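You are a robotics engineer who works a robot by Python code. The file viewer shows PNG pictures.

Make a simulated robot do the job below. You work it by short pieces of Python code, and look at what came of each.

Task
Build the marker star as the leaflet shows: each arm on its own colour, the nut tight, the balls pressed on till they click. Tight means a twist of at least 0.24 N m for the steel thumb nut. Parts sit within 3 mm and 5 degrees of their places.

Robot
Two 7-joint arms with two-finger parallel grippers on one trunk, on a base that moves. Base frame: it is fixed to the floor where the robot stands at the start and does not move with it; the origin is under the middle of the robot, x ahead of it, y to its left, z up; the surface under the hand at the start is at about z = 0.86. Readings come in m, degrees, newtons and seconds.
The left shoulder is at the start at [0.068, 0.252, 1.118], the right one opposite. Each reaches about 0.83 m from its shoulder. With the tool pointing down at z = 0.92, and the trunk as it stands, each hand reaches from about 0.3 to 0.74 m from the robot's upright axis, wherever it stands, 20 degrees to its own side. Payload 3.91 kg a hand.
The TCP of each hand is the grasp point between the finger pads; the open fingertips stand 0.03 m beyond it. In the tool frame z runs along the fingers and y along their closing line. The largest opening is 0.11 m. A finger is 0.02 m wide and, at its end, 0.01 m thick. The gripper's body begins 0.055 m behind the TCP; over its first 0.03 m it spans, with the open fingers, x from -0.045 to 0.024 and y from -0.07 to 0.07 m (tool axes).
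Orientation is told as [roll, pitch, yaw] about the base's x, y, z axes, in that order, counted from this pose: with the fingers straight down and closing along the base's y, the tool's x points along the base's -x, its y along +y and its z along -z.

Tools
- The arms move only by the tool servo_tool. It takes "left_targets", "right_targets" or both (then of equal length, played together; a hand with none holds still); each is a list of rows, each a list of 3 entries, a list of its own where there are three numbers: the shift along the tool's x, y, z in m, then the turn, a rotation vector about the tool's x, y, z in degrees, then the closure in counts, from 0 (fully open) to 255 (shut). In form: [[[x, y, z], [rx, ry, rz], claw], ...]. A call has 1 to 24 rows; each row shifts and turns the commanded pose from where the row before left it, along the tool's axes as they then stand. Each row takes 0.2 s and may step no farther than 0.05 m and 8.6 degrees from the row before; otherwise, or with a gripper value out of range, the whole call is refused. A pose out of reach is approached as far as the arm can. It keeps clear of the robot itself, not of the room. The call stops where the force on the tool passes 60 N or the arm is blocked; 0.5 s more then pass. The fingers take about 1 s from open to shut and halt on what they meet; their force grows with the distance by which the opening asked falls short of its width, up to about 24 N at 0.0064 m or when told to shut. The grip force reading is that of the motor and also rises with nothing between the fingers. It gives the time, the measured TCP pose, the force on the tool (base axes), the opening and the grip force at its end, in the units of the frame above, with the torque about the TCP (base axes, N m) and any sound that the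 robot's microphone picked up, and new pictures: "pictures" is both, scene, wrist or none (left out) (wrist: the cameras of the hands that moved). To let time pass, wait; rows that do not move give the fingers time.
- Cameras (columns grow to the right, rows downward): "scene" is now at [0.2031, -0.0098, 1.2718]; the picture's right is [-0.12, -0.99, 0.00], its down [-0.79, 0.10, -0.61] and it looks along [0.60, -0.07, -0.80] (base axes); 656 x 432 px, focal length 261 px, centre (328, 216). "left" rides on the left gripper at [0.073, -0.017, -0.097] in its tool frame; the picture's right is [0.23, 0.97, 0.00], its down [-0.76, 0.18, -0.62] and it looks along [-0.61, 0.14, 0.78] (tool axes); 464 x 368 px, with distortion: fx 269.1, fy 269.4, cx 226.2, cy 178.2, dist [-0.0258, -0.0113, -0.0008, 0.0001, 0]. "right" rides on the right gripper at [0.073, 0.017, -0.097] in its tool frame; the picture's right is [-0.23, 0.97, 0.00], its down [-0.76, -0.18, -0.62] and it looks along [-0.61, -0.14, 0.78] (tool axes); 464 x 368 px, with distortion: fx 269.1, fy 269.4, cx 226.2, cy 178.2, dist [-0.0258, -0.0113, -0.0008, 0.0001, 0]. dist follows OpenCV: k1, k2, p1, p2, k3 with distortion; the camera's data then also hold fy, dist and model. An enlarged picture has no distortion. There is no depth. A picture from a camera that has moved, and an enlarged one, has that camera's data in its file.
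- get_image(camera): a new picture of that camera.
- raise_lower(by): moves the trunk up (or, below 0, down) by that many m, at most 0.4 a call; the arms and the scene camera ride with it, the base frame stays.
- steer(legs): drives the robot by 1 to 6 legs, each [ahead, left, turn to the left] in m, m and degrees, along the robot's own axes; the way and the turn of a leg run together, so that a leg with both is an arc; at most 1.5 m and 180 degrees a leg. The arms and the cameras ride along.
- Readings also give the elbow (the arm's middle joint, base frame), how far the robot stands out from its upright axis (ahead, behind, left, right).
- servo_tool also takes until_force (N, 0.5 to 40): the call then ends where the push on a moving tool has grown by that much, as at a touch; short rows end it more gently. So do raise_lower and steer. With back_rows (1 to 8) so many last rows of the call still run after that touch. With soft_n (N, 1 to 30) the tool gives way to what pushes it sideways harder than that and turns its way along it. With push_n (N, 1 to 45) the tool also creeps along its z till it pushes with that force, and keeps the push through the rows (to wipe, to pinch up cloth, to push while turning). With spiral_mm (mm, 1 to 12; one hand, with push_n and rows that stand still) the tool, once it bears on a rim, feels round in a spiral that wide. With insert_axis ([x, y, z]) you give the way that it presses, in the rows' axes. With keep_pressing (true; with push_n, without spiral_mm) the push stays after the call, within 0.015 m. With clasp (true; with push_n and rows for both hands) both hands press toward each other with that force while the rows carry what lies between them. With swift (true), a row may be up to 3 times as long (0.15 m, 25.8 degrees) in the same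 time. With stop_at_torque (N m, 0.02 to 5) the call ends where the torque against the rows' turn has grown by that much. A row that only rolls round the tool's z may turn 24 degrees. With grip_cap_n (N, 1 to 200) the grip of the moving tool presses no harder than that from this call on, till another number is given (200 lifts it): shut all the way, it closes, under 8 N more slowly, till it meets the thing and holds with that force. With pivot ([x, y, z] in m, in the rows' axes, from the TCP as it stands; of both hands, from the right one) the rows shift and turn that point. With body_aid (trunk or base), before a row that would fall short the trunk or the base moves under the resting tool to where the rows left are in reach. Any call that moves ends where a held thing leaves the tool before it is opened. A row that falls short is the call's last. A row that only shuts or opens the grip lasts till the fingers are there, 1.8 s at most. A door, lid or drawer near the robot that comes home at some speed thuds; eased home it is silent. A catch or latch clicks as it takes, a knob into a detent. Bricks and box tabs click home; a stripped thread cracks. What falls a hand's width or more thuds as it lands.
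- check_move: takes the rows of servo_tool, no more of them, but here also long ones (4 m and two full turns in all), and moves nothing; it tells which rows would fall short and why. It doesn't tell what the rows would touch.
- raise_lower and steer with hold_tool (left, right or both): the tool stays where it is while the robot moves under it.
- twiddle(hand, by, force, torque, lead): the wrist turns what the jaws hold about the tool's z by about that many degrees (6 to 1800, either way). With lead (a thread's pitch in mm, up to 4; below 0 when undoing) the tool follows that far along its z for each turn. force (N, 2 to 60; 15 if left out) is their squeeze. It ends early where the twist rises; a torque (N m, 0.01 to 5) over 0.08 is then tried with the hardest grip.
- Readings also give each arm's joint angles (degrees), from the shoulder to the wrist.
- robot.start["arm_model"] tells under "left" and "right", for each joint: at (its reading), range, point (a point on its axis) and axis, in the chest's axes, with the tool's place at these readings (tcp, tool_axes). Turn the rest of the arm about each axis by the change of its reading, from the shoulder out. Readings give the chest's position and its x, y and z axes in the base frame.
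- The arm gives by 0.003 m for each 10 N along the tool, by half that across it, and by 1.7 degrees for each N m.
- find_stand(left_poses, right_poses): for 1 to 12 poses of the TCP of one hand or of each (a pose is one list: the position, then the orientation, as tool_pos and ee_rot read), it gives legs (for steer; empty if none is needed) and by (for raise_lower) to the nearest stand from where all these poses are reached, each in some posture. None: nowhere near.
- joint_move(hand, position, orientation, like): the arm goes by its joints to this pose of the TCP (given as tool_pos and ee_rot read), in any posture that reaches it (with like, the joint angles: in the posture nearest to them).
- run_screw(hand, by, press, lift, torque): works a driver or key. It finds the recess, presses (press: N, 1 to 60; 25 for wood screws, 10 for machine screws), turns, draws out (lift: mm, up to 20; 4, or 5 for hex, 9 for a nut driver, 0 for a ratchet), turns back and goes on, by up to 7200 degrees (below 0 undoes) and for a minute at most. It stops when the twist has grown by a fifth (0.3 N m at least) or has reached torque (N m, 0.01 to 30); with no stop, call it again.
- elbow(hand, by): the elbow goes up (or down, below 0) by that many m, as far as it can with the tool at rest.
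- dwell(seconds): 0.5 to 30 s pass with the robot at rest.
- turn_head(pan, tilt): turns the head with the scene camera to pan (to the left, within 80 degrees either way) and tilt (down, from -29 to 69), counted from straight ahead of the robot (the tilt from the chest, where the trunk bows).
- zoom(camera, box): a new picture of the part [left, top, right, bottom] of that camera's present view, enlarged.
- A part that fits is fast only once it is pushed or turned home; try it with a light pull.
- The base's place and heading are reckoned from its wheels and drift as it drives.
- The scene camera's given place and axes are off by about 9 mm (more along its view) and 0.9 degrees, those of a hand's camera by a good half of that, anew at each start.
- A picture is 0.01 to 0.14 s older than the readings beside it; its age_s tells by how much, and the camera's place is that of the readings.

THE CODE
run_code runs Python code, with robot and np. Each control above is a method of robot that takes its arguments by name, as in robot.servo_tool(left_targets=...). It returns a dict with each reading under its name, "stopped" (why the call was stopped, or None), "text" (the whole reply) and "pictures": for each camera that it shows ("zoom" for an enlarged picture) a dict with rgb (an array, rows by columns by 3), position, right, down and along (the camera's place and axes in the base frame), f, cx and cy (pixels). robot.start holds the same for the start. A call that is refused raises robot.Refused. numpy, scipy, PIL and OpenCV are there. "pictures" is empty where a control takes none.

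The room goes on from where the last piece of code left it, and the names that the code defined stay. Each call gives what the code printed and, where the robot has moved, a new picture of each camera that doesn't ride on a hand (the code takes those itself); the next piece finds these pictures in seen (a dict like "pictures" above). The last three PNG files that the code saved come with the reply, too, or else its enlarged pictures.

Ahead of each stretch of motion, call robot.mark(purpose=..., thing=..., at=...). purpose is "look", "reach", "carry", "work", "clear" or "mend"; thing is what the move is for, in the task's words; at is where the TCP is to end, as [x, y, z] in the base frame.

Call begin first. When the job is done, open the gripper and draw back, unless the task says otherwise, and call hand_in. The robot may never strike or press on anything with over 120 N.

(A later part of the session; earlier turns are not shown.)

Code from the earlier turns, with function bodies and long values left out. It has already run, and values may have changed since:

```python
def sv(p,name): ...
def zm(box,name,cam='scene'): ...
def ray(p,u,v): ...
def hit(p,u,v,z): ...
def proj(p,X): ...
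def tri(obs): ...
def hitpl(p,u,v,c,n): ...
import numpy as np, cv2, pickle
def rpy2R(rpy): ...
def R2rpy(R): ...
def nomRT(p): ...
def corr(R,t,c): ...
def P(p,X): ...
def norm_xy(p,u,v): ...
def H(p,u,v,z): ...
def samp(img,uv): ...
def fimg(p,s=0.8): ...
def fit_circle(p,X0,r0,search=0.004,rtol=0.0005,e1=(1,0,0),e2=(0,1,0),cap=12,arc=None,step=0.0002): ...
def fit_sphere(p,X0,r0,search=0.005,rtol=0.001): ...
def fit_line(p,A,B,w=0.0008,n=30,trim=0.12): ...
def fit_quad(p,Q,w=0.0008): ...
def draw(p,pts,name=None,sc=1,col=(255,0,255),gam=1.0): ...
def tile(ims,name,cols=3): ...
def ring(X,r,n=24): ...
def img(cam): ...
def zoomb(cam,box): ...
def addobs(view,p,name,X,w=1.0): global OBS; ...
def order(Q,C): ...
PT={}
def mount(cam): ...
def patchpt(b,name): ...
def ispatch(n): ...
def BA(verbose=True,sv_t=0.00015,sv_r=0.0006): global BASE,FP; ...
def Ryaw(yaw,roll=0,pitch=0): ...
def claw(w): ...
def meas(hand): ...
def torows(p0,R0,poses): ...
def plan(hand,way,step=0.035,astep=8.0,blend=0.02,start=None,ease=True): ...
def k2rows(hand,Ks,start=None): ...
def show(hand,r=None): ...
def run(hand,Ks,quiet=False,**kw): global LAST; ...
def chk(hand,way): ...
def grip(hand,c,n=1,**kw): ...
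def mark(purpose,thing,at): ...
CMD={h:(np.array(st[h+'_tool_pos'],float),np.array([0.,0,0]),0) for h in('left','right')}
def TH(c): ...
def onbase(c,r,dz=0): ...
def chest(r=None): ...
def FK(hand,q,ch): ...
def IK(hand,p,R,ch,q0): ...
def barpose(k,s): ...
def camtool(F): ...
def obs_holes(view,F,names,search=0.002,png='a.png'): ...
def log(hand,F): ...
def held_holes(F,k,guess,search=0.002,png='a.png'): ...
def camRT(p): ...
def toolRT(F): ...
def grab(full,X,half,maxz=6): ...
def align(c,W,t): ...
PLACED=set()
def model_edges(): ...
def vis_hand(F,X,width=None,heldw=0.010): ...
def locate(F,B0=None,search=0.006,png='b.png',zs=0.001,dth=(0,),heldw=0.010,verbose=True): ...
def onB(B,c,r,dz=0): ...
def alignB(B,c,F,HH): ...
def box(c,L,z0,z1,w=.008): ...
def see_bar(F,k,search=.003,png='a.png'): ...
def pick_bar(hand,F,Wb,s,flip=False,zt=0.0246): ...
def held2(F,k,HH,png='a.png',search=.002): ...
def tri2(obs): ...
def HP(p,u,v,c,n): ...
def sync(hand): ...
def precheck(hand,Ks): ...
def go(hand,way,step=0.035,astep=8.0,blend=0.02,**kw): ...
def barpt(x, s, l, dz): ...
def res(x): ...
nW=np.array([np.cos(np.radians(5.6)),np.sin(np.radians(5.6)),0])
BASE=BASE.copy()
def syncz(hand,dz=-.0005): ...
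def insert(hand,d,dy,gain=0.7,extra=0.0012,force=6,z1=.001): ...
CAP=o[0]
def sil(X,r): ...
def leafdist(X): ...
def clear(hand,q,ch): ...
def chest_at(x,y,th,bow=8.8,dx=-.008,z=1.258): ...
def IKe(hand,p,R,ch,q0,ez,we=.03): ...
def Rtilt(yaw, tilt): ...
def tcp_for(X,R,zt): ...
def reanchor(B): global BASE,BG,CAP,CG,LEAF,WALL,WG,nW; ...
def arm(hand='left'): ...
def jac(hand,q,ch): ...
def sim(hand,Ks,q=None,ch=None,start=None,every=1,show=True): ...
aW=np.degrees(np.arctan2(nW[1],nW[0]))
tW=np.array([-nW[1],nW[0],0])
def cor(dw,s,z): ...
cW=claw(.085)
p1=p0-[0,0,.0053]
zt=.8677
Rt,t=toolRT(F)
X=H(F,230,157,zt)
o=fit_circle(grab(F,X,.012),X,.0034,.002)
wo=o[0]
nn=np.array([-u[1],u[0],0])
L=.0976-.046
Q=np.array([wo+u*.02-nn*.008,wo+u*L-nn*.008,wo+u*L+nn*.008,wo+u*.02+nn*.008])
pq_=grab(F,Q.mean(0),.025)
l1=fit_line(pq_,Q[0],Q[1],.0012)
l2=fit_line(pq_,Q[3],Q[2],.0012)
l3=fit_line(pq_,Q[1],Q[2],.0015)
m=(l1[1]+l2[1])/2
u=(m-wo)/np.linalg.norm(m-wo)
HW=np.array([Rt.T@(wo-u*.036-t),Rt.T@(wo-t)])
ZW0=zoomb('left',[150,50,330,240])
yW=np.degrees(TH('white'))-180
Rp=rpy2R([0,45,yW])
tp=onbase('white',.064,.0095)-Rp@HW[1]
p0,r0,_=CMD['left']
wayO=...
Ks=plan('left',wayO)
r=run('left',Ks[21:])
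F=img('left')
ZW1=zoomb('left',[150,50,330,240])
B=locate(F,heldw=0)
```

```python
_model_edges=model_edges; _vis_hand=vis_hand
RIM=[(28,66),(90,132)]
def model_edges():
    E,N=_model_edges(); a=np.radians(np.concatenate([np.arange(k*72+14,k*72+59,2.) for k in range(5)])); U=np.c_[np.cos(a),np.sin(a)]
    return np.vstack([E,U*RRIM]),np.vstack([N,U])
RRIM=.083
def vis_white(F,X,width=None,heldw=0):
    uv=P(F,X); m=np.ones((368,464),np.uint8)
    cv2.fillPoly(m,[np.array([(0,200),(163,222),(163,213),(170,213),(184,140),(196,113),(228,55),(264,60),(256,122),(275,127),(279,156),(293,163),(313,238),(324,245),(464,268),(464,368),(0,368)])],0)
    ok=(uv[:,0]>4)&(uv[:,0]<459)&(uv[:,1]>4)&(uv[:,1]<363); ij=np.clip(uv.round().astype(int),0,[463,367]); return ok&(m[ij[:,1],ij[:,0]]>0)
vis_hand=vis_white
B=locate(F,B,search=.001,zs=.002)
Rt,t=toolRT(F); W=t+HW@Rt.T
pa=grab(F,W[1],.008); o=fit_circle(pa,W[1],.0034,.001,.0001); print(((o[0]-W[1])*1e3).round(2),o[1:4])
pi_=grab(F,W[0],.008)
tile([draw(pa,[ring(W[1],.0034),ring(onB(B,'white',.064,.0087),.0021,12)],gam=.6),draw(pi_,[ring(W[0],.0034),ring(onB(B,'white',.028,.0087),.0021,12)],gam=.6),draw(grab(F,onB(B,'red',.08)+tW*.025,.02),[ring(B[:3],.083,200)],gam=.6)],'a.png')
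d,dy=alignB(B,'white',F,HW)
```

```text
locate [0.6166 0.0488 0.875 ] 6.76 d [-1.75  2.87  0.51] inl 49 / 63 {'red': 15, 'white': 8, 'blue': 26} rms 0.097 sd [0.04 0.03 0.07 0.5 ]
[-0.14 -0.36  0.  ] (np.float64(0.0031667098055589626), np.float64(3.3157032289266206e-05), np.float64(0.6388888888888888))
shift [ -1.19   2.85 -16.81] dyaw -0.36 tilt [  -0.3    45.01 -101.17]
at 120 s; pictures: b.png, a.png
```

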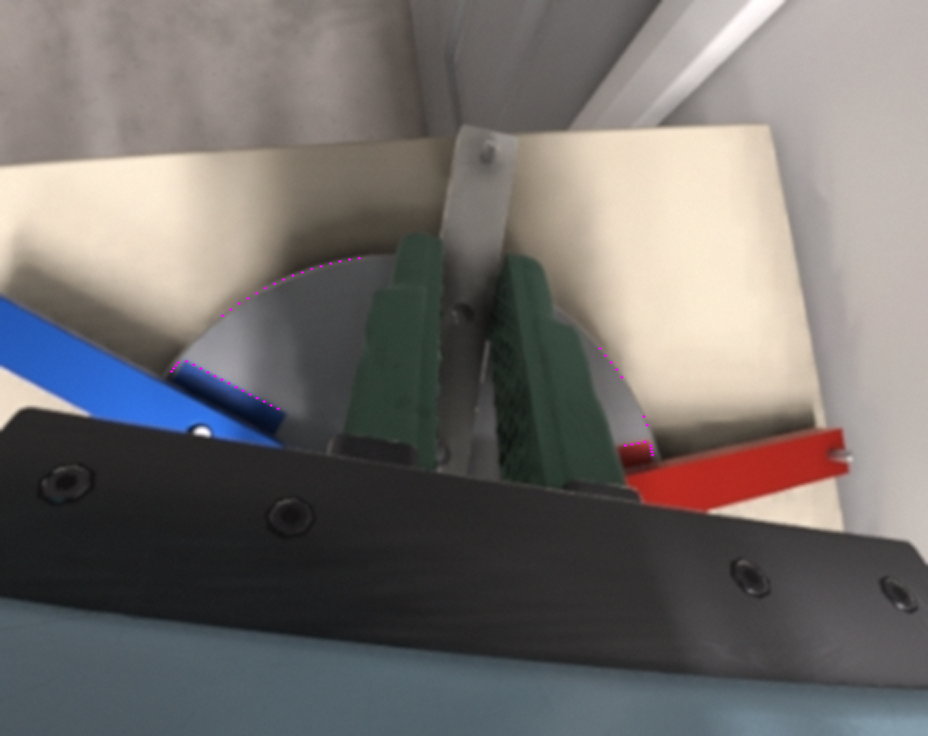

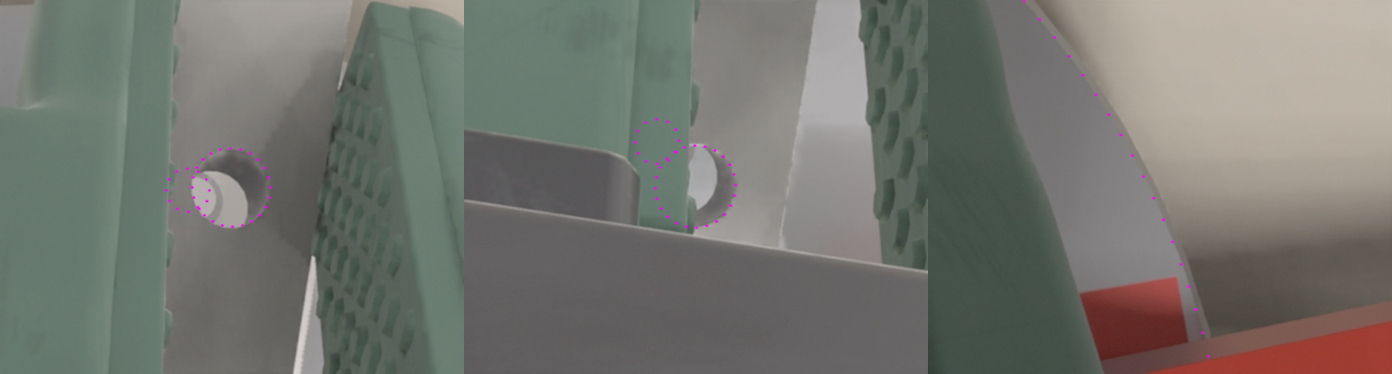

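```python
model_edges=_model_edges
B=locate(F,B+[.0007,-.0003,-.001,0.003],search=.0012,zs=.002,png=None); d,dy=alignB(B,'white',F,HW)
im0=draw(pa,[ring(W[1],.0034),ring(onB(B,'white',.064,.0087),.0021,12)],gam=.6)
p0,r0,_=CMD['left']
go('left',[(p0+d+[0,0,.0105],r0+[0,0,dy],255)],step=0.004)
F=img('left'); log('left',F); B=locate(F,B,search=.003,zs=.002); d,dy=alignB(B,'white',F,HW)
def wshow():
    Rt,t=toolRT(F); W=t+HW@Rt.T
    return [draw(grab(F,W[i],.008),[ring(W[i],.0034),ring(onB(B,'white',r_,.0087),.0021,12)],gam=.6) for i,r_ in((1,.064),(0,.028))]
tile([im0]+wshow(),'a.png')
```

```text
locate [0.6176 0.0483 0.8733] 6.95 d [-0.8   2.44 -1.22] inl 30 / 30 {'red': 8, 'blue': 22} rms 0.025 sd [0.03 0.03 0.08 0.46]
shift [ -0.41   2.45 -18.53] dyaw -0.17 tilt [  -0.3    45.01 -101.17]
left t 121.2 pos [0.6281 0.1008 0.915 ] rot [-0.3, 45.0, -101.6] cmd [0.6261 0.1003 0.9173] [   0.    45.  -101.3] F [-0.3, -0.9, -0.3] T [-0.01, 0.0, -0.04] w 0.0154 gf 23.7 stop None {"left joints allow a turn about the tool's z of": [150.0, -200.0], 'stops so far': 1}
camtool [0.6275 0.1002 0.915 ] [  -0.26   44.96 -101.46] cam-cmd [ 1.4 -0.1 -2.3] read-cmd [ 2.   0.5 -2.3]
locate [0.6166 0.0485 0.8741] 7.1 d [-1.8   2.61 -0.42] inl 32 / 32 {'red': 10, 'blue': 22} rms 0.026 sd [0.03 0.02 0.07 0.41]
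shift [ -0.95   0.29 -11.14] dyaw 0.28 tilt [  -0.26   44.96 -101.46]
at 121 s; pictures: scene, b.png, a.png
```

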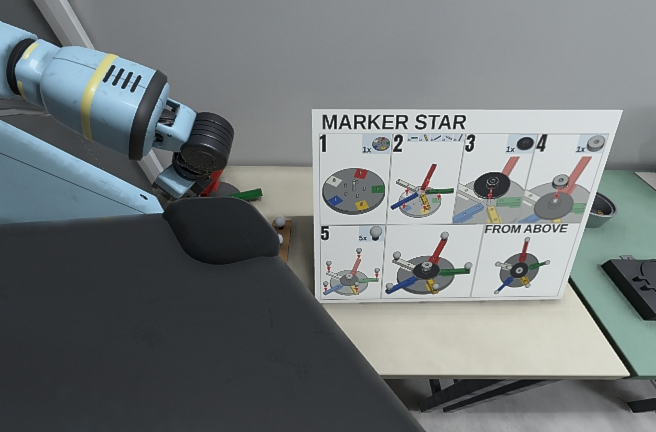

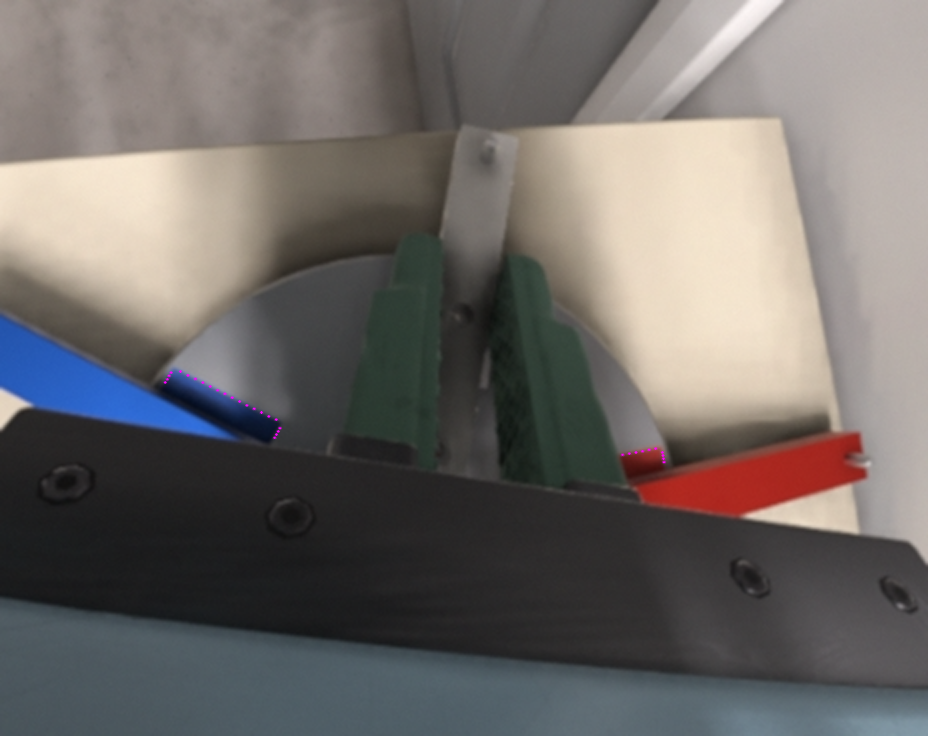

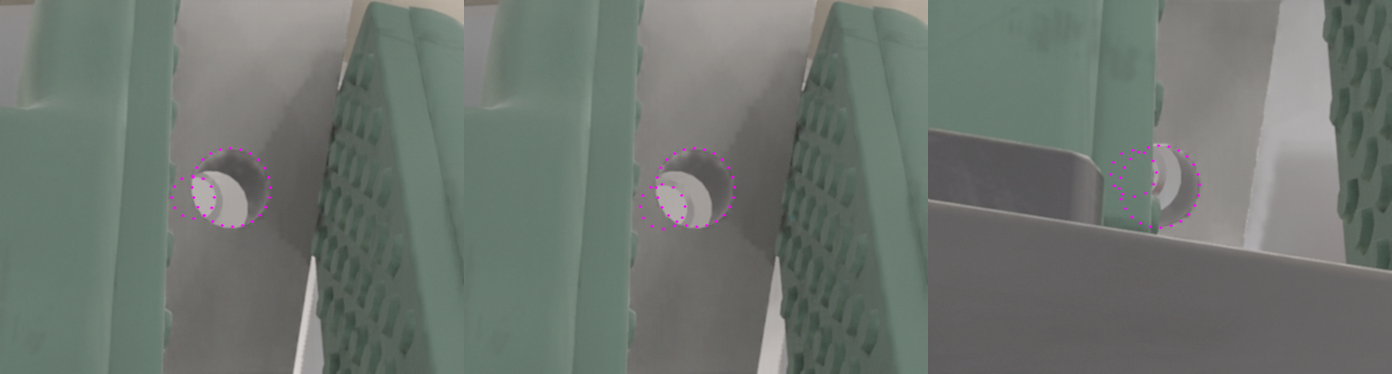

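```python
r=insert('left',d,dy*.6,gain=0.85,z1=.0005,force=7,extra=.0012)
F=img('left'); log('left',F); B=locate(F,B,search=.003,zs=.002); d,dy=alignB(B,'white',F,HW); tile(wshow(),'a.png')
```

```text
left t 122.7 pos [0.626  0.1011 0.9049] rot [-0.1, 45.2, -101.0] cmd [0.6253 0.1005 0.905 ] [   0.    45.  -101.1] F [-1.0, 0.6, 4.8] T [0.03, -0.05, 0.0] w 0.0154 gf 24.2 stop None {"left joints allow a turn about the tool's z of": [160.0, -200.0], 'stops so far': 1}
camtool [0.6263 0.1002 0.9051] [  -0.01   45.14 -100.85] cam-cmd [ 1.1 -0.4  0.2] read-cmd [ 0.7  0.6 -0.1]
locate [0.6165 0.0479 0.8744] 6.98 d [-1.88  2.06 -0.05] inl 33 / 33 {'red': 12, 'blue': 21} rms 0.027 sd [0.03 0.02 0.07 0.39]
shift [ 0.16 -0.29 -0.85] dyaw -0.27 tilt [  -0.01   45.14 -100.85]
at 123 s; pictures: scene, b.png, a.png
```

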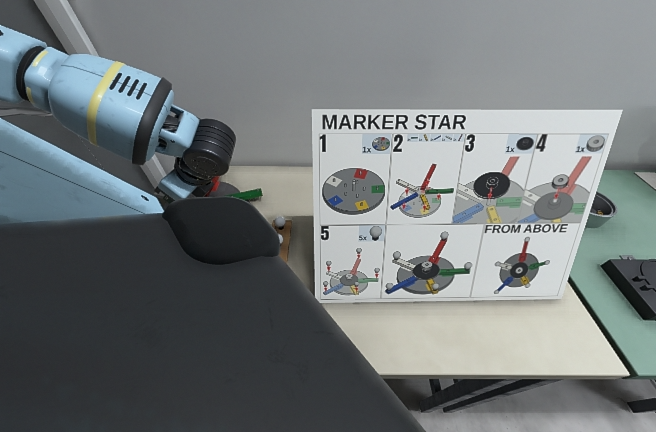

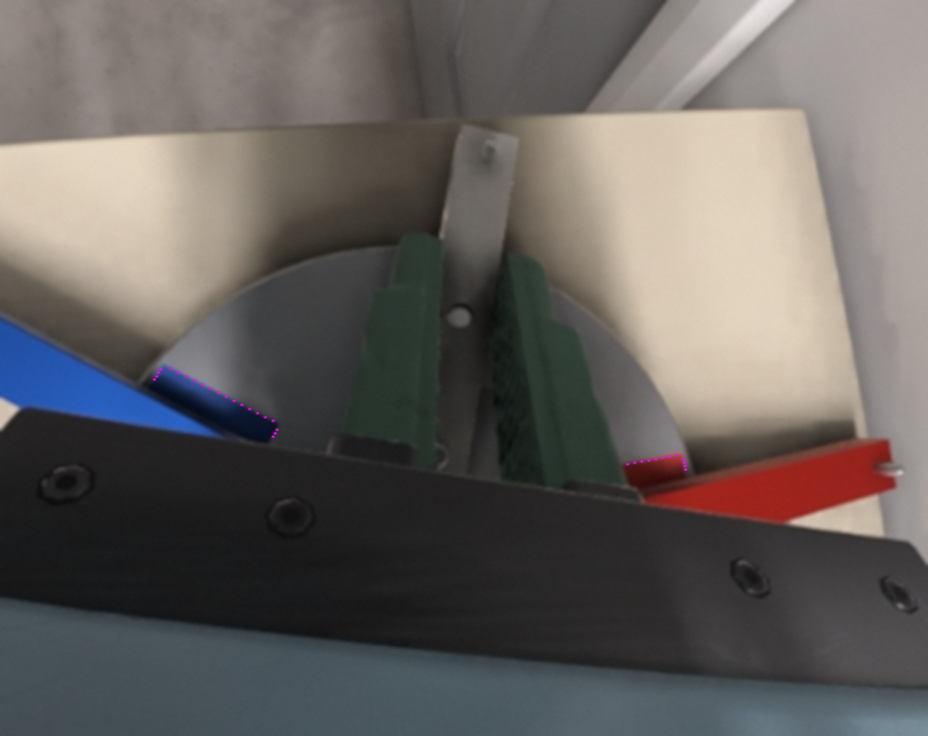

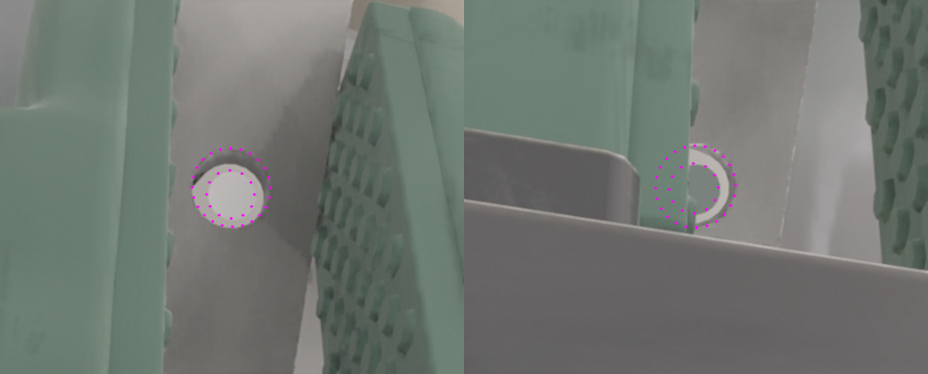

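```python
p0,r0,_=CMD['left']; c=claw(.03)
mark('clear','white arm',p0+[0,0,.06])
grip('left',c); PLACED.add('white'); vis_hand=_vis_hand
F=img('left'); tile(wshow()+[F['rgb']],'a.png')
cC=claw(.045); CG=np.r_[CAP[:2]+[.004,0],.897]; print(CG)
wayC=[(p0+[0,0,.055],r0,c),(np.array([.655,-.02,1.0]),[0,5,-80],cC),(cor(.125,-.26,.985),[0,0,-65],cC),(CG+[0,.01,.06],[0,0,-60],cC),(CG+[0,0,.035],[0,0,-60],cC)]
Ks=plan('left',wayC); sim('left',plan('left',wayC+[(CG,[0,0,-60],cC)]),every=2); print(precheck('left',Ks))
```

```text
left t 123.7 pos [0.626  0.1011 0.9049] rot [-0.3, 45.1, -100.9] cmd [0.6253 0.1005 0.905 ] [   0.    45.  -101.1] F [-0.4, 0.1, -0.3] T [-0.02, -0.01, -0.01] w 0.0304 gf 0.0 stop None {'left_mean force': [0.36, 0.12, 0.22], 'right_mean force': [0.17, 0.07, 0.06], "left joints allow a turn about the tool's z of": [160.0, -200.0], 'stops so far': 1}
[ 0.744  -0.3786  0.897 ]
0 [0.625 0.101 0.924] [   0.   45. -101.] [ 56. 115. -57. 135.  68. -97. -23.] [0.495 0.201 1.233] [0.129 0.108]
2 [0.632 0.074 0.969] [  0.  36. -96.] [ 62. 117. -50. 133.  82. -98. -28.] [0.478 0.21  1.242] [0.119 0.099]
4 [0.642 0.032 0.983] [  0.  22. -89.] [ 68. 115. -45. 127.  94. -96. -25.] [0.481 0.214 1.226] [0.126 0.089]
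6 [ 0.653 -0.011  0.997] [  0.   8. -82.] [ 72. 112. -44. 124. 102. -91. -20.] [0.485 0.217 1.212] [0.139 0.082]
8 [ 0.67  -0.077  0.995] [  0.   3. -75.] [ 70.  98. -34. 120.  99. -97.  -6.] [0.537 0.188 1.159] [0.088 0.069]
10 [ 0.688 -0.144  0.989] [  0.   1. -69.] [  74.   78.  -30.  114.   89. -110.    7.] [0.587 0.127 1.081] [0.056 0.057]
12 [ 0.706 -0.21   0.981] [  0.   0. -64.] [  82.   64.  -34.  106.   81. -115.   13.] [0.614 0.056 1.044] [0.055 0.047]
14 [ 0.722 -0.277  0.971] [  0.   0. -63.] [  89.   52.  -40.   96.   73. -117.   14.] [ 0.627 -0.013  1.031] [0.055 0.039]
16 [ 0.738 -0.343  0.961] [  0.   0. -61.] [  94.   41.  -45.   82.   66. -115.   12.] [ 0.628 -0.08   1.033] [0.062 0.03 ]
18 [ 0.744 -0.379  0.913] [  0.   0. -60.] [  93.   36.  -48.   74.   62. -108.   10.] [ 0.62  -0.109  1.019] [0.057 0.027]
19 [ 0.744 -0.379  0.897] [  0.   0. -60.] [  92.   36.  -48.   74.   61. -107.   10.] [ 0.618 -0.107  1.012] [0.059 0.027]
every row is in reach
at 124 s; pictures: scene, a.png
```

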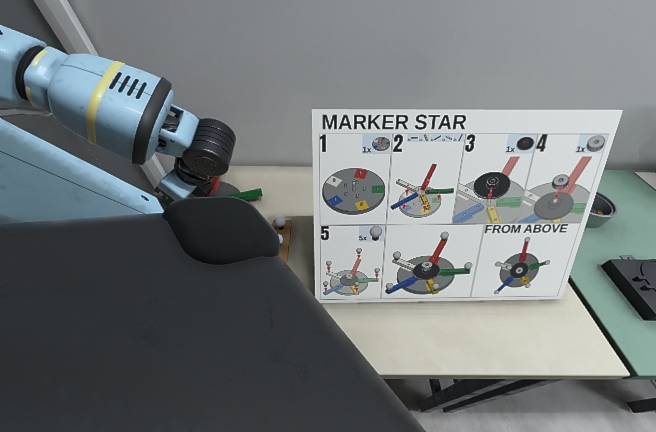

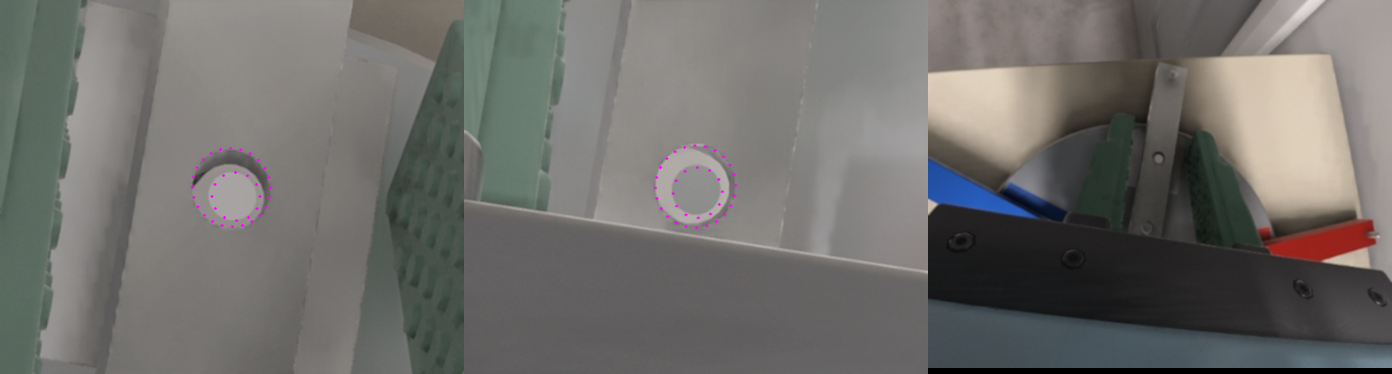

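```python
mark('reach','black cap',CG)
r=run('left',Ks); arm()
F=img('left'); log('left',F)
X=np.r_[CG[:2],.878]; pc=grab(F,X,.02); o=fit_circle(pc,X,.0044,.005); print('hole',o[:4]); hole=o[0]
o2=fit_circle(pc,hole,.0118,.0006,.001); print('hub',o2[:4])
pd=grab(F,X-[0,0,.012],.045); o3=fit_circle(pd,np.r_[hole[:2],.8625],.041,.003,.0015,step=.0003); print('disc',o3[:4])
tile([draw(pc,[o[4],o2[4]],gam=.6),draw(pd,[o3[4]],gam=.6),F['rgb']],'a.png')
```

```text
left t 127.9 pos [ 0.7478 -0.3801  0.931 ] rot [0.0, 0.3, -60.2] cmd [ 0.744  -0.3786  0.932 ] [  0.   0. -60.] F [0.4, -0.2, -0.2] T [0.0, -0.01, 0.01] w 0.0445 gf 0.1 stop None {"left joints allow a turn about the tool's z of": [180.0, -160.0], 'stops so far': 1}
q [ 104.    39.6  -64.5   72.9   74.5 -102.3   13.1] elbow [0.6351, -0.102, 1.0674] clear leaf,wall [0.057 0.024]
camtool [ 0.7485 -0.3811  0.9314] [  0.09   0.16 -60.28] cam-cmd [ 4.4 -2.5 -0.6] read-cmd [ 3.8 -1.5 -1. ]
hole (array([ 0.7446, -0.3805,  0.878 ]), np.float64(0.00453140262561803), np.float64(4.0152749165037614e-05), np.float64(0.6805555555555556))
hub (array([ 0.7446, -0.3805,  0.878 ]), np.float64(0.011579552717610289), np.float64(3.901854521422057e-05), np.float64(0.625))
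disc (array([ 0.7452, -0.381 ,  0.8625]), np.float64(0.03997178040589602), np.float64(6.629351114589462e-05), np.float64(0.7222222222222222))
at 128 s; pictures: scene, a.png
```

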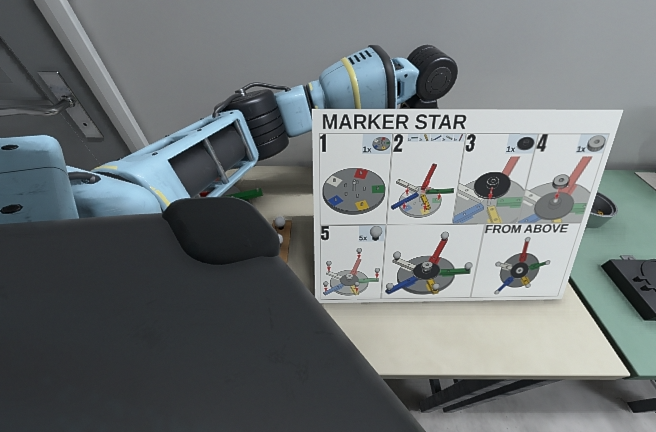

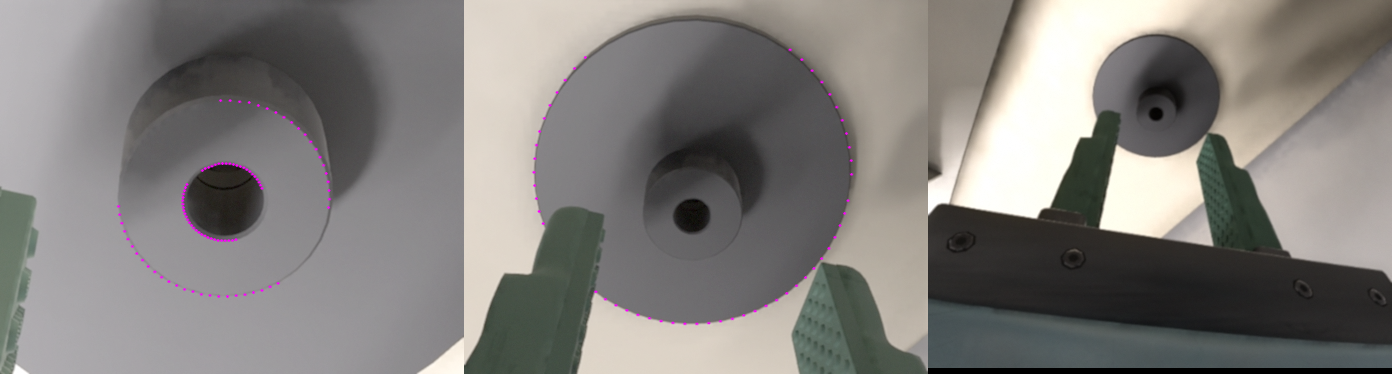

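```python
Rt,t=toolRT(F); cpos=camRT(F)[1]; hc=cpos+(hole-cpos)*(.8755-cpos[2])/(hole[2]-cpos[2]); print(hc)
p0,r0,c=CMD['left']; tg=p0+(hc+[0,0,.020]-t)
run('left',plan('left',[(tg+[0,0,.018],r0,c),(tg,r0,c)],step=.012)+[np.r_[tg,r0,255]]); arm()
F=img('left'); log('left',F); Rt,t=toolRT(F)
def see_cap(F,q):
    Rt,t=toolRT(F); X=t+Rt@q; pc=grab(F,X,.016); kw=dict(e1=Rt[:,0],e2=Rt[:,1])
    o=fit_circle(pc,X,.0046,.003,**kw); q1=Rt.T@(o[0]-t); print('hole',(q1*1e3).round(2),np.round(o[1:4],4))
    X2=o[0]+Rt[:,2]*.014; pd=grab(F,X2,.045); o3=fit_circle(pd,X2,.040,.0015,.001,step=.0003,**kw); q2=Rt.T@(o3[0]-t); print('disc',(q2*1e3).round(2),np.round(o3[1:4],4))
    tile([draw(pc,[o[4],ring(o[0],.012,40)],gam=.6),draw(pd,[o3[4]],gam=.6),F['rgb']],'a.png'); return q1,q2
qh,qd=see_cap(F,np.array([0,0,.020]))
```

```text
[ 0.7454 -0.3814  0.8755]
left t 129.9 pos [ 0.7419 -0.3782  0.8945] rot [0.1, 0.3, -59.9] cmd [ 0.741  -0.3789  0.8961] [  0.   0. -60.] F [0.5, 0.9, 0.1] T [-0.02, 0.02, 0.01] w 0.0224 gf 24.1 stop None {"left joints allow a turn about the tool's z of": [180.0, -160.0], 'stops so far': 1}
q [100.1  40.1 -64.8  74.5  73.  -98.9  14.1] elbow [0.6298, -0.0946, 1.0473] clear leaf,wall [0.066 0.03 ]
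camtool [ 0.7421 -0.3782  0.8957] [  0.02   0.18 -59.92] cam-cmd [ 1.1  0.7 -0.4] read-cmd [ 0.9  0.7 -1.6]
hole [-2.31  0.22 20.  ] [0.0043 0.     1.    ]
disc [-1.81  0.09 34.  ] [0.0402 0.0001 0.3611]
at 130 s; pictures: scene, a.png
```

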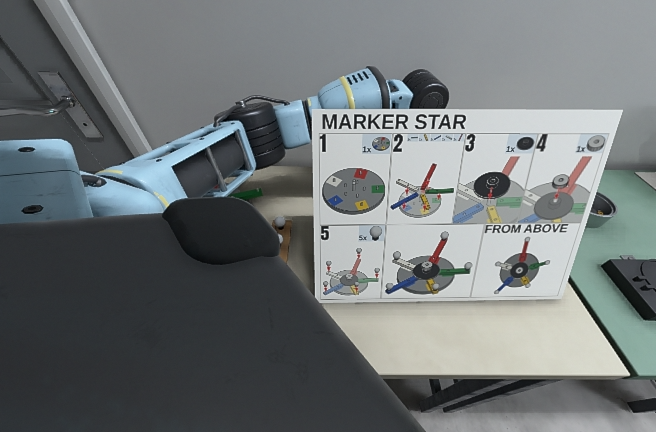

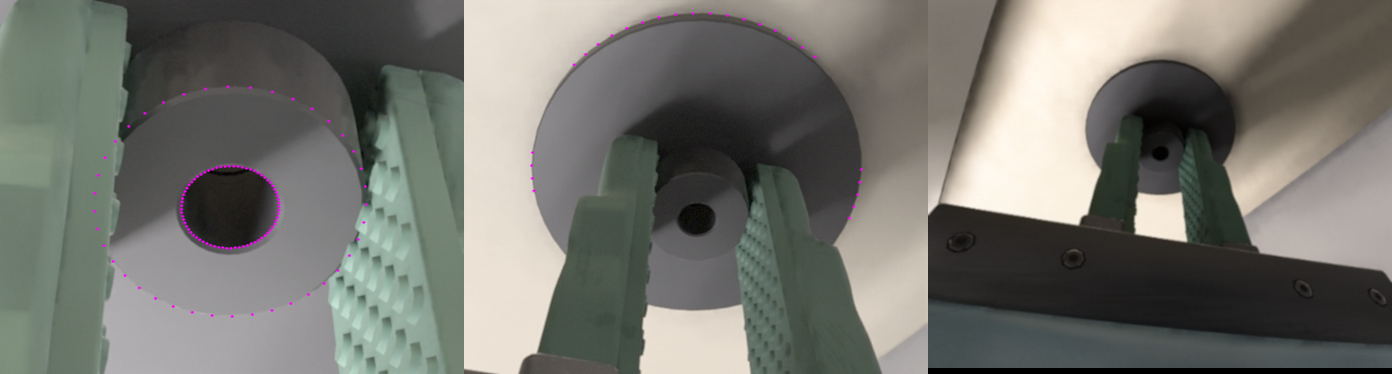

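```python
QC=np.array([-.0026,.0003,.020])
Rp=Ryaw(-60); tp=BASE[:3]+[0,0,.038+.017+.006]-Rp@QC+[-.002,0,.001]
p0,r0,_=CMD['left']
way=[(p0+[-.004,0,.06],r0,255),(cor(.125,-.26,.98),r0,255),(np.r_[tp[:2],.99],r0,255),(tp,r0,255)]
sim('left',plan('left',way),every=4)
mark('carry','black cap',tp-[0,0,.034])
go('left',way,step=.03); arm()
F=img('left'); log('left',F); qh2,_=see_cap(F,qh)
def vis_cap(F,X,width=None,heldw=0):
    ok=_vis_hand(F,X,width,0); Rt,t=toolRT(F); c=camRT(F)[1]; cc=t+Rt@(QC+[0,0,.0155]); q=c+(X-c)*((cc[2]-c[2])/(X[:,2]-c[2]))[:,None]
    return ok&(np.linalg.norm(q-cc,axis=1)>.043)
vis_hand=vis_cap
B=locate(F)
def alignC(B,q,zseat):
    Rt,t=toolRT(F); d=B[:3]+[0,0,zseat]-(t+Rt@q); print('shift',(d*1e3).round(2),R2rpy(Rt).round(2)); return d
d=alignC(B,QC,.0267)
```

```text
0 [ 0.74  -0.379  0.914] [  0.   0. -60.] [ 102.   40.  -64.   75.   74. -101.   15.] [ 0.632 -0.094  1.055] [0.062 0.032]
4 [ 0.719 -0.285  0.968] [  0.   0. -60.] [ 101.   57.  -59.   95.   82. -107.   19.] [ 0.634 -0.001  1.073] [0.05  0.042]
8 [ 0.689 -0.158  0.981] [  0.   0. -60.] [  95.   80.  -55.  114.   91. -102.   16.] [0.59  0.127 1.105] [0.057 0.058]
12 [ 0.645 -0.034  0.987] [  0.   0. -60.] [ 94. 109. -60. 126. 100. -91.   4.] [0.483 0.229 1.168] [0.12 0.09]
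16 [0.615 0.048 0.956] [  0.   0. -60.] [ 96. 125. -73. 130.  99. -81. -10.] [0.398 0.263 1.191] [0.202 0.111]
left t 134.2 pos [0.6147 0.0482 0.9549] rot [0.0, 0.3, -59.9] cmd [0.6148 0.048  0.9565] [  0.   0. -60.] F [-0.2, 0.5, -0.2] T [0.01, 0.03, 0.01] w 0.0224 gf 24.3 stop None {"left joints allow a turn about the tool's z of": [160.0, -180.0], 'stops so far': 1}
q [ 97.1 124.9 -73.7 130.4  98.3 -81.5  -9.4] elbow [0.3988, 0.2641, 1.1875] clear leaf,wall [0.203 0.111]
camtool [0.6157 0.0471 0.9555] [ -0.01   0.12 -59.89] cam-cmd [ 0.9 -0.8 -1. ] read-cmd [-0.1  0.2 -1.6]
hole [-2.3   0.24 20.  ] [0.0043 0.     0.9722]
disc [-3.09  0.37 34.  ] [0.0401 0.0001 0.5417]
locate [0.6175 0.0454 0.874 ] 7.01 d [-0.85 -0.52 -0.47] inl 91 / 109 {'red': 13, 'white': 27, 'blue': 18, 'yellow': 33} rms 0.093 sd [0.03 0.03 0.08 0.29]
shift [  0.31   0.29 -34.81] [ -0.01   0.12 -59.89]
at 134 s; pictures: scene, a.png, b.png
```

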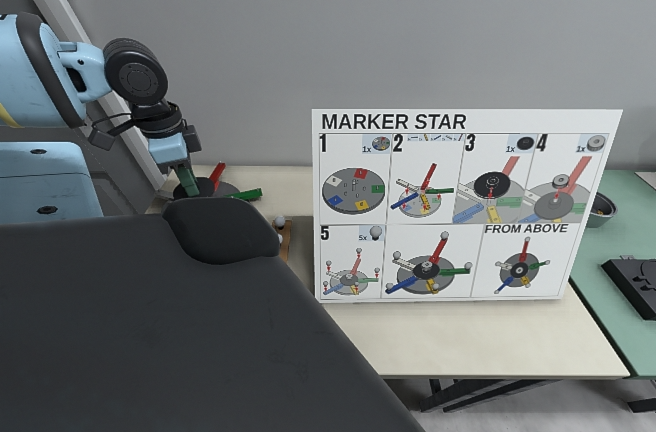

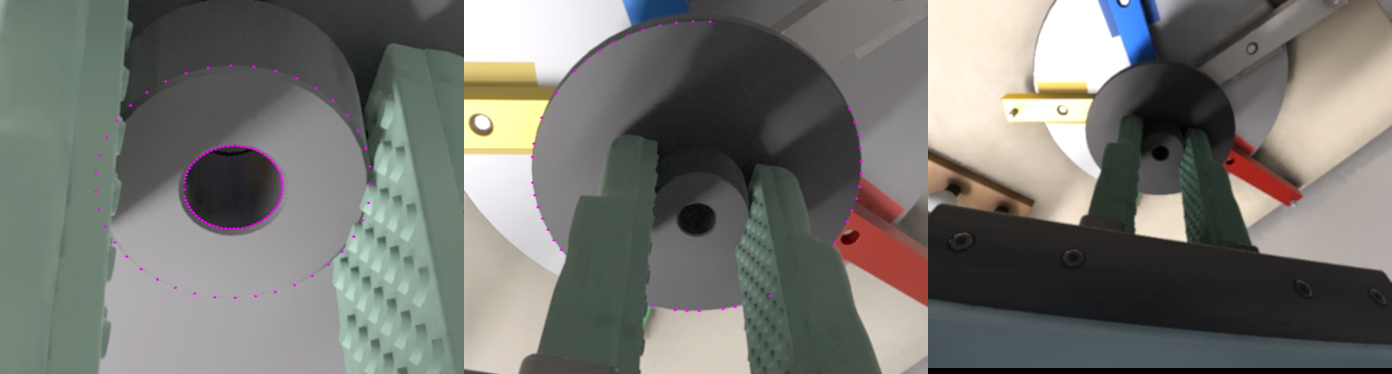

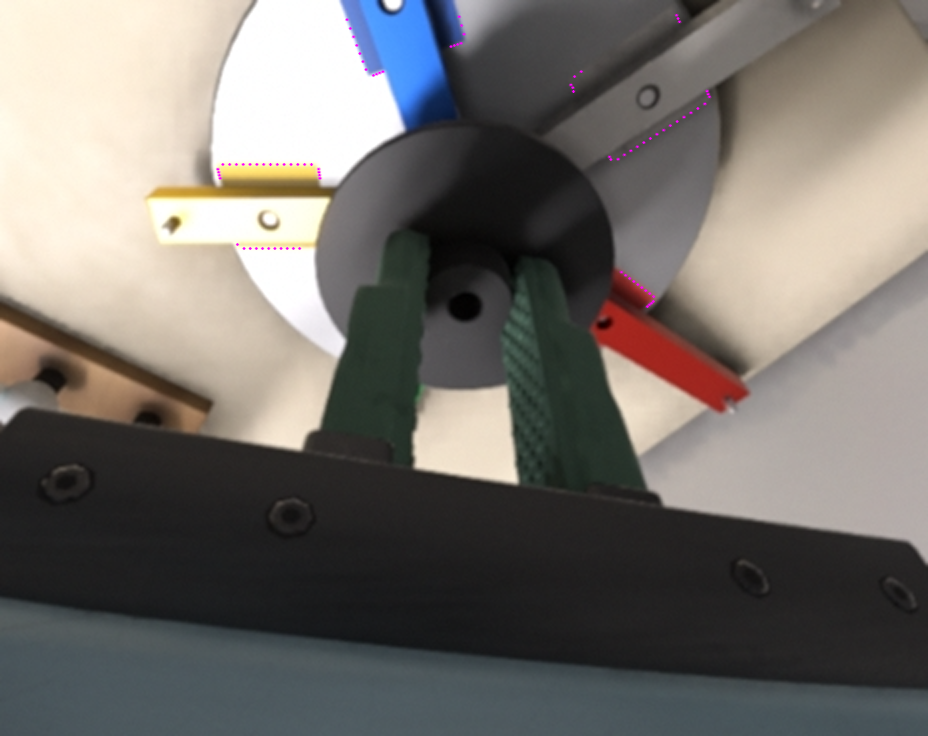

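```python
S=img('scene'); s0=grab(S,onbase('red',.05,.02),.04)
r=insert('left',d,0,gain=0.9,z1=.003,force=10,extra=.0015)
F=img('left'); log('left',F); B=locate(F,B,search=.003); d=alignC(B,QC,.0267); Rt,t=toolRT(F)
S=img('scene'); tile([s0['rgb'],grab(S,onbase('red',.05,.02),.04)['rgb']],'a.png'); sv(grab(F,t+Rt@QC,.02),'c.png')
```

```text
left t 137.3 pos [0.6167 0.0485 0.9218] rot [0.1, 0.3, -59.9] cmd [0.6151 0.0482 0.9202] [  0.   0. -60.] F [-0.4, 0.6, 5.1] T [-0.01, 0.06, -0.02] w 0.0224 gf 23.0 stop None {"left joints allow a turn about the tool's z of": [160.0, -180.0], 'stops so far': 1}
camtool [0.6168 0.048  0.9213] [  0.06   0.06 -59.95] cam-cmd [ 1.7 -0.3  1.1] read-cmd [1.6 0.3 1.6]
locate [0.6174 0.046  0.8743] 6.91 d [-1.03  0.09 -0.18] inl 108 / 140 {'red': 18, 'white': 20, 'blue': 21, 'yellow': 36, 'green': 13} rms 0.081 sd [0.03 0.02 0.06 0.22]
shift [-1.01  0.08 -0.31] [  0.06   0.06 -59.95]
at 137 s; pictures: scene, b.png, a.png, c.png
```

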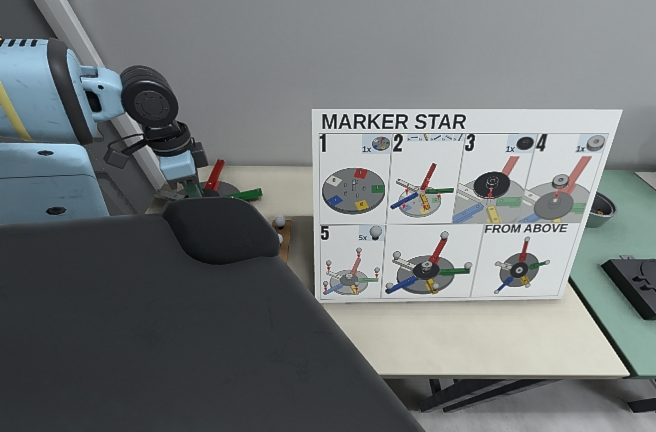

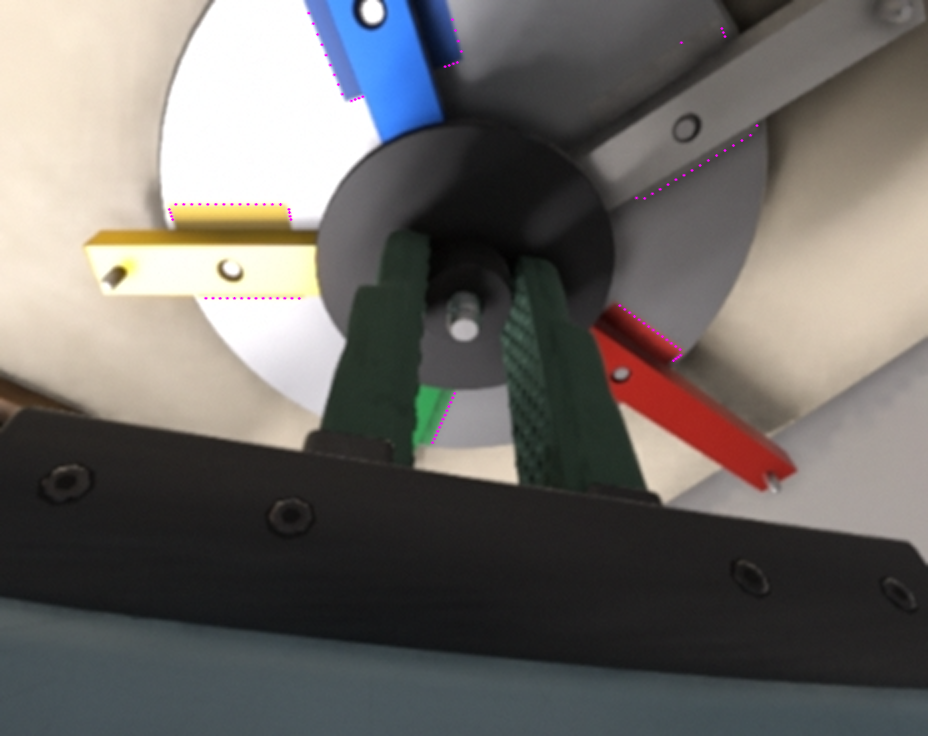

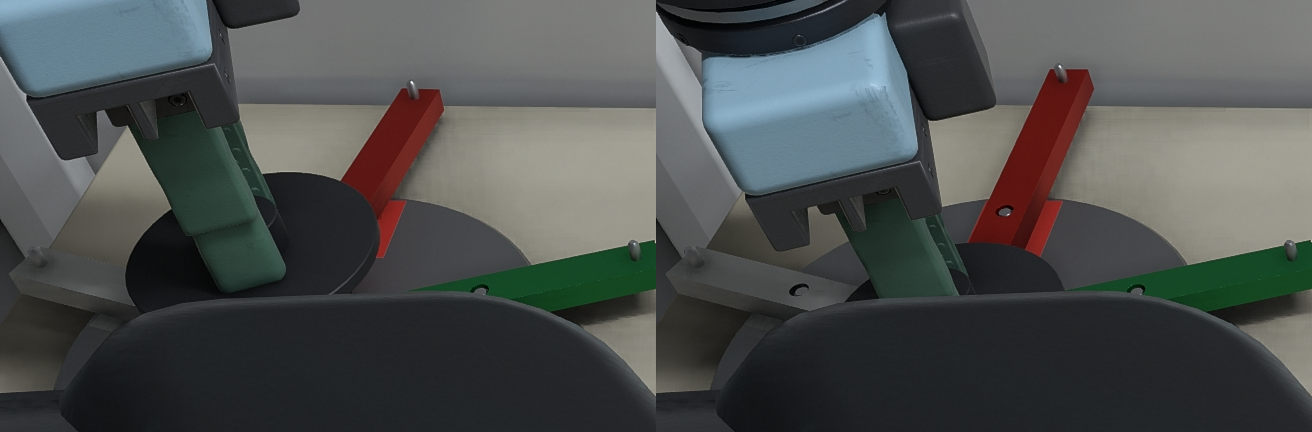

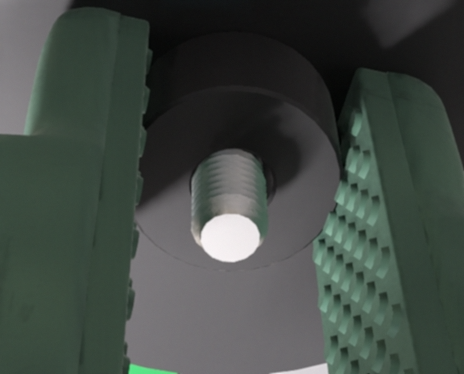

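```python
vis_hand=_vis_hand
p0,r0,_=CMD['left']; c=claw(.055)
mark('clear','black cap',p0+[0,0,.055])
run('left',[np.r_[p0,r0,c]]+[np.r_[p0+[0,0,z],r0,c] for z in(.008,.025,.045,.055)])
F=img('left'); sv(F,'a.png')
mark('reach','steel thumb nut',np.r_[PT['nut'][:2],.893])
LAST=robot.steer(legs=[[-0.064,0.050,36]],hold_tool='left'); sync('left'); sync('right'); show('left'); print(LAST['robot x, y, heading']); arm()
LAST=robot.turn_head(pan=15,tilt=52)
F=img('left'); B=locate(F,search=.012,dth=(-1,-.5,0,.5,1),heldw=0)
```

```text
left t 139.5 pos [0.6154 0.0489 0.9733] rot [0.1, 0.3, -59.9] cmd [0.6151 0.0482 0.9752] [  0.   0. -60.] F [-1.0, 0.4, -0.5] T [-0.01, 0.03, 0.02] w 0.0545 gf 0.1 stop None {"left joints allow a turn about the tool's z of": [160.0, -200.0], 'stops so far': 1}
left t 145.2 pos [0.6166 0.0411 0.9731] rot [-0.2, -0.2, -60.3] cmd [0.6166 0.0411 0.9731] [ -0.2  -0.2 -60.3] F [-0.9, -0.1, 0.9] T [0.01, 0.01, -0.05] w 0.0545 gf 0.1 stop None {'stops so far': 1}
[0.0461, -0.1142, -8.8]
q [ 103.6   40.3  -61.9   95.9   80.5 -109.2   -0.5] elbow [0.4459, 0.2786, 1.0678] clear leaf,wall [0.194 0.109]
locate [0.619  0.0399 0.8748] 6.41 d [ 0.61 -5.96  0.34] inl 138 / 146 {'red': 26, 'white': 32, 'blue': 12, 'yellow': 27, 'green': 41} rms 0.067 sd [0.02 0.02 0.06 0.21]
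at 147 s; pictures: scene, a.png, b.png
```

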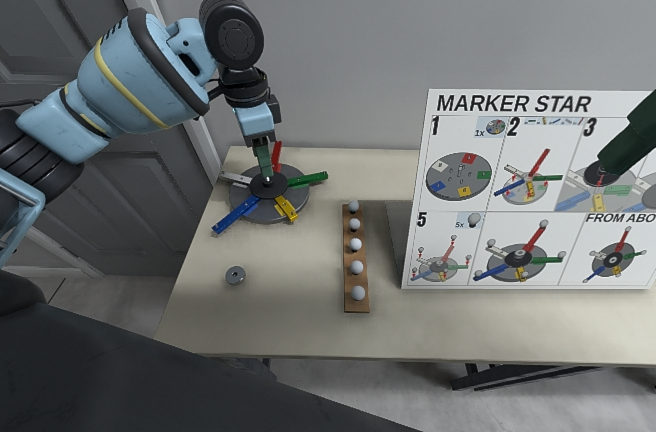

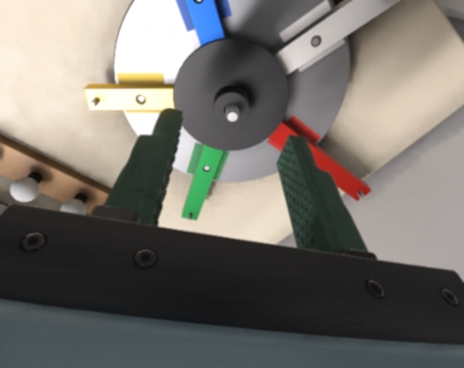

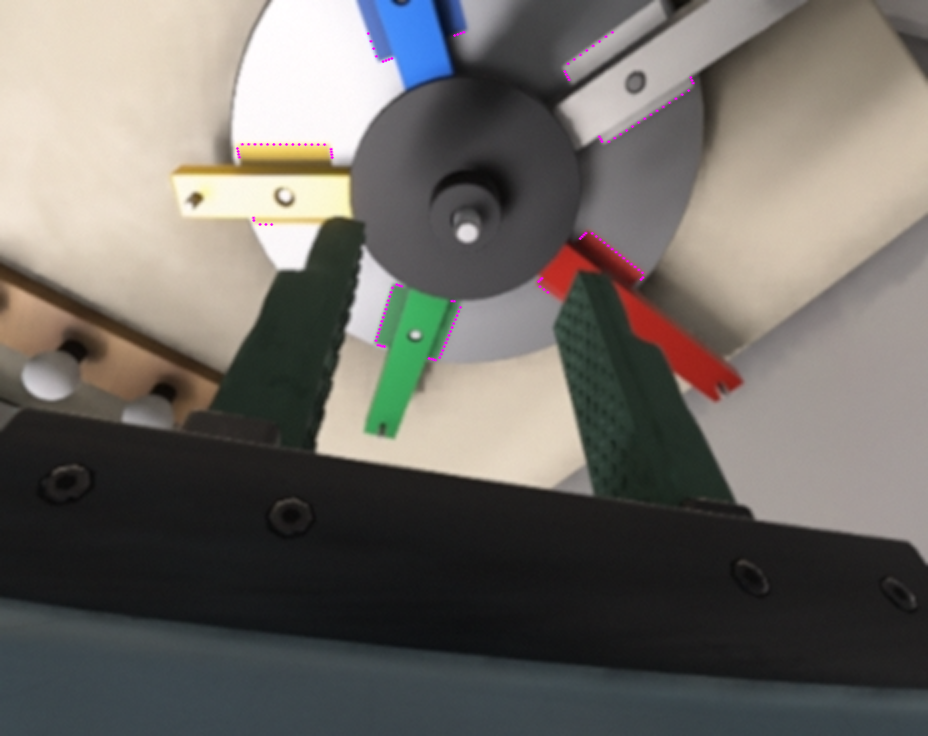

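```python
reanchor(B)
S=img('scene'); Bs=locate(S,search=.004,png=None); pn=grab(S,PT['nut'],.02); o=fit_circle(pn,PT['nut'],.0045,.004); print(PT['nut'],o[:4])
g=PT['nut']; c=claw(.05)
mark('reach','steel thumb nut',np.r_[g[:2],.893])
go('left',[(np.r_[g[:2]+[.008,0],.96],-5,c),(np.r_[g[:2]-[.001,0],.92],0,c)]); arm()
F=img('left'); log('left',F); pn2=grab(F,g,.024); o=fit_circle(pn2,g,.0046,.004); print(o[:4]); nh=o[0]
o2=fit_circle(pn2,nh,.015,.0006,.001); print(o2[:4])
tile([draw(pn2,[o[4][::2],o2[4]]),F['rgb'],pn['rgb']],'a.png')
```

```text
locate [0.619  0.04   0.8754] 6.33 d [-0.02  0.04  0.87] inl 118 / 220 {'red': 14, 'white': 22, 'blue': 20, 'yellow': 41, 'green': 21} rms 0.094 sd [0.13 0.06 0.15 0.24]
[0.419  0.0471 0.873 ] (array([0.4207, 0.0474, 0.873 ]), np.float64(0.004464631026047118), np.float64(8.384965091809647e-05), np.float64(0.9861111111111112))
left t 148.9 pos [0.4181 0.0476 0.9209] rot [0.2, -0.1, 0.0] cmd [0.418  0.0471 0.92  ] [0. 0. 0.] F [0.2, 0.8, 0.8] T [0.02, 0.02, -0.03] w 0.0517 gf 0.1 stop None {"left joints allow a turn about the tool's z of": [260.0, -80.0], 'stops so far': 1}
q [ 99.5  55.4 -72.1 139.9  85.  -99.7  90.8] elbow [0.3903, 0.3488, 1.0643] clear leaf,wall [0.205 0.306]
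camtool [0.4175 0.0466 0.9206] [ 0.18 -0.11 -0.1 ] cam-cmd [-0.5 -0.6  0.6] read-cmd [0.1 0.5 0.9]
(array([0.4192, 0.0475, 0.873 ]), np.float64(0.00434917392868529), np.float64(2.9643227670350817e-05), np.float64(0.6805555555555556))
(array([0.4196, 0.0476, 0.873 ]), np.float64(0.01567090038411901), np.float64(5.0930809497333174e-05), np.float64(0.4722222222222222))
at 149 s; pictures: scene, a.png
```

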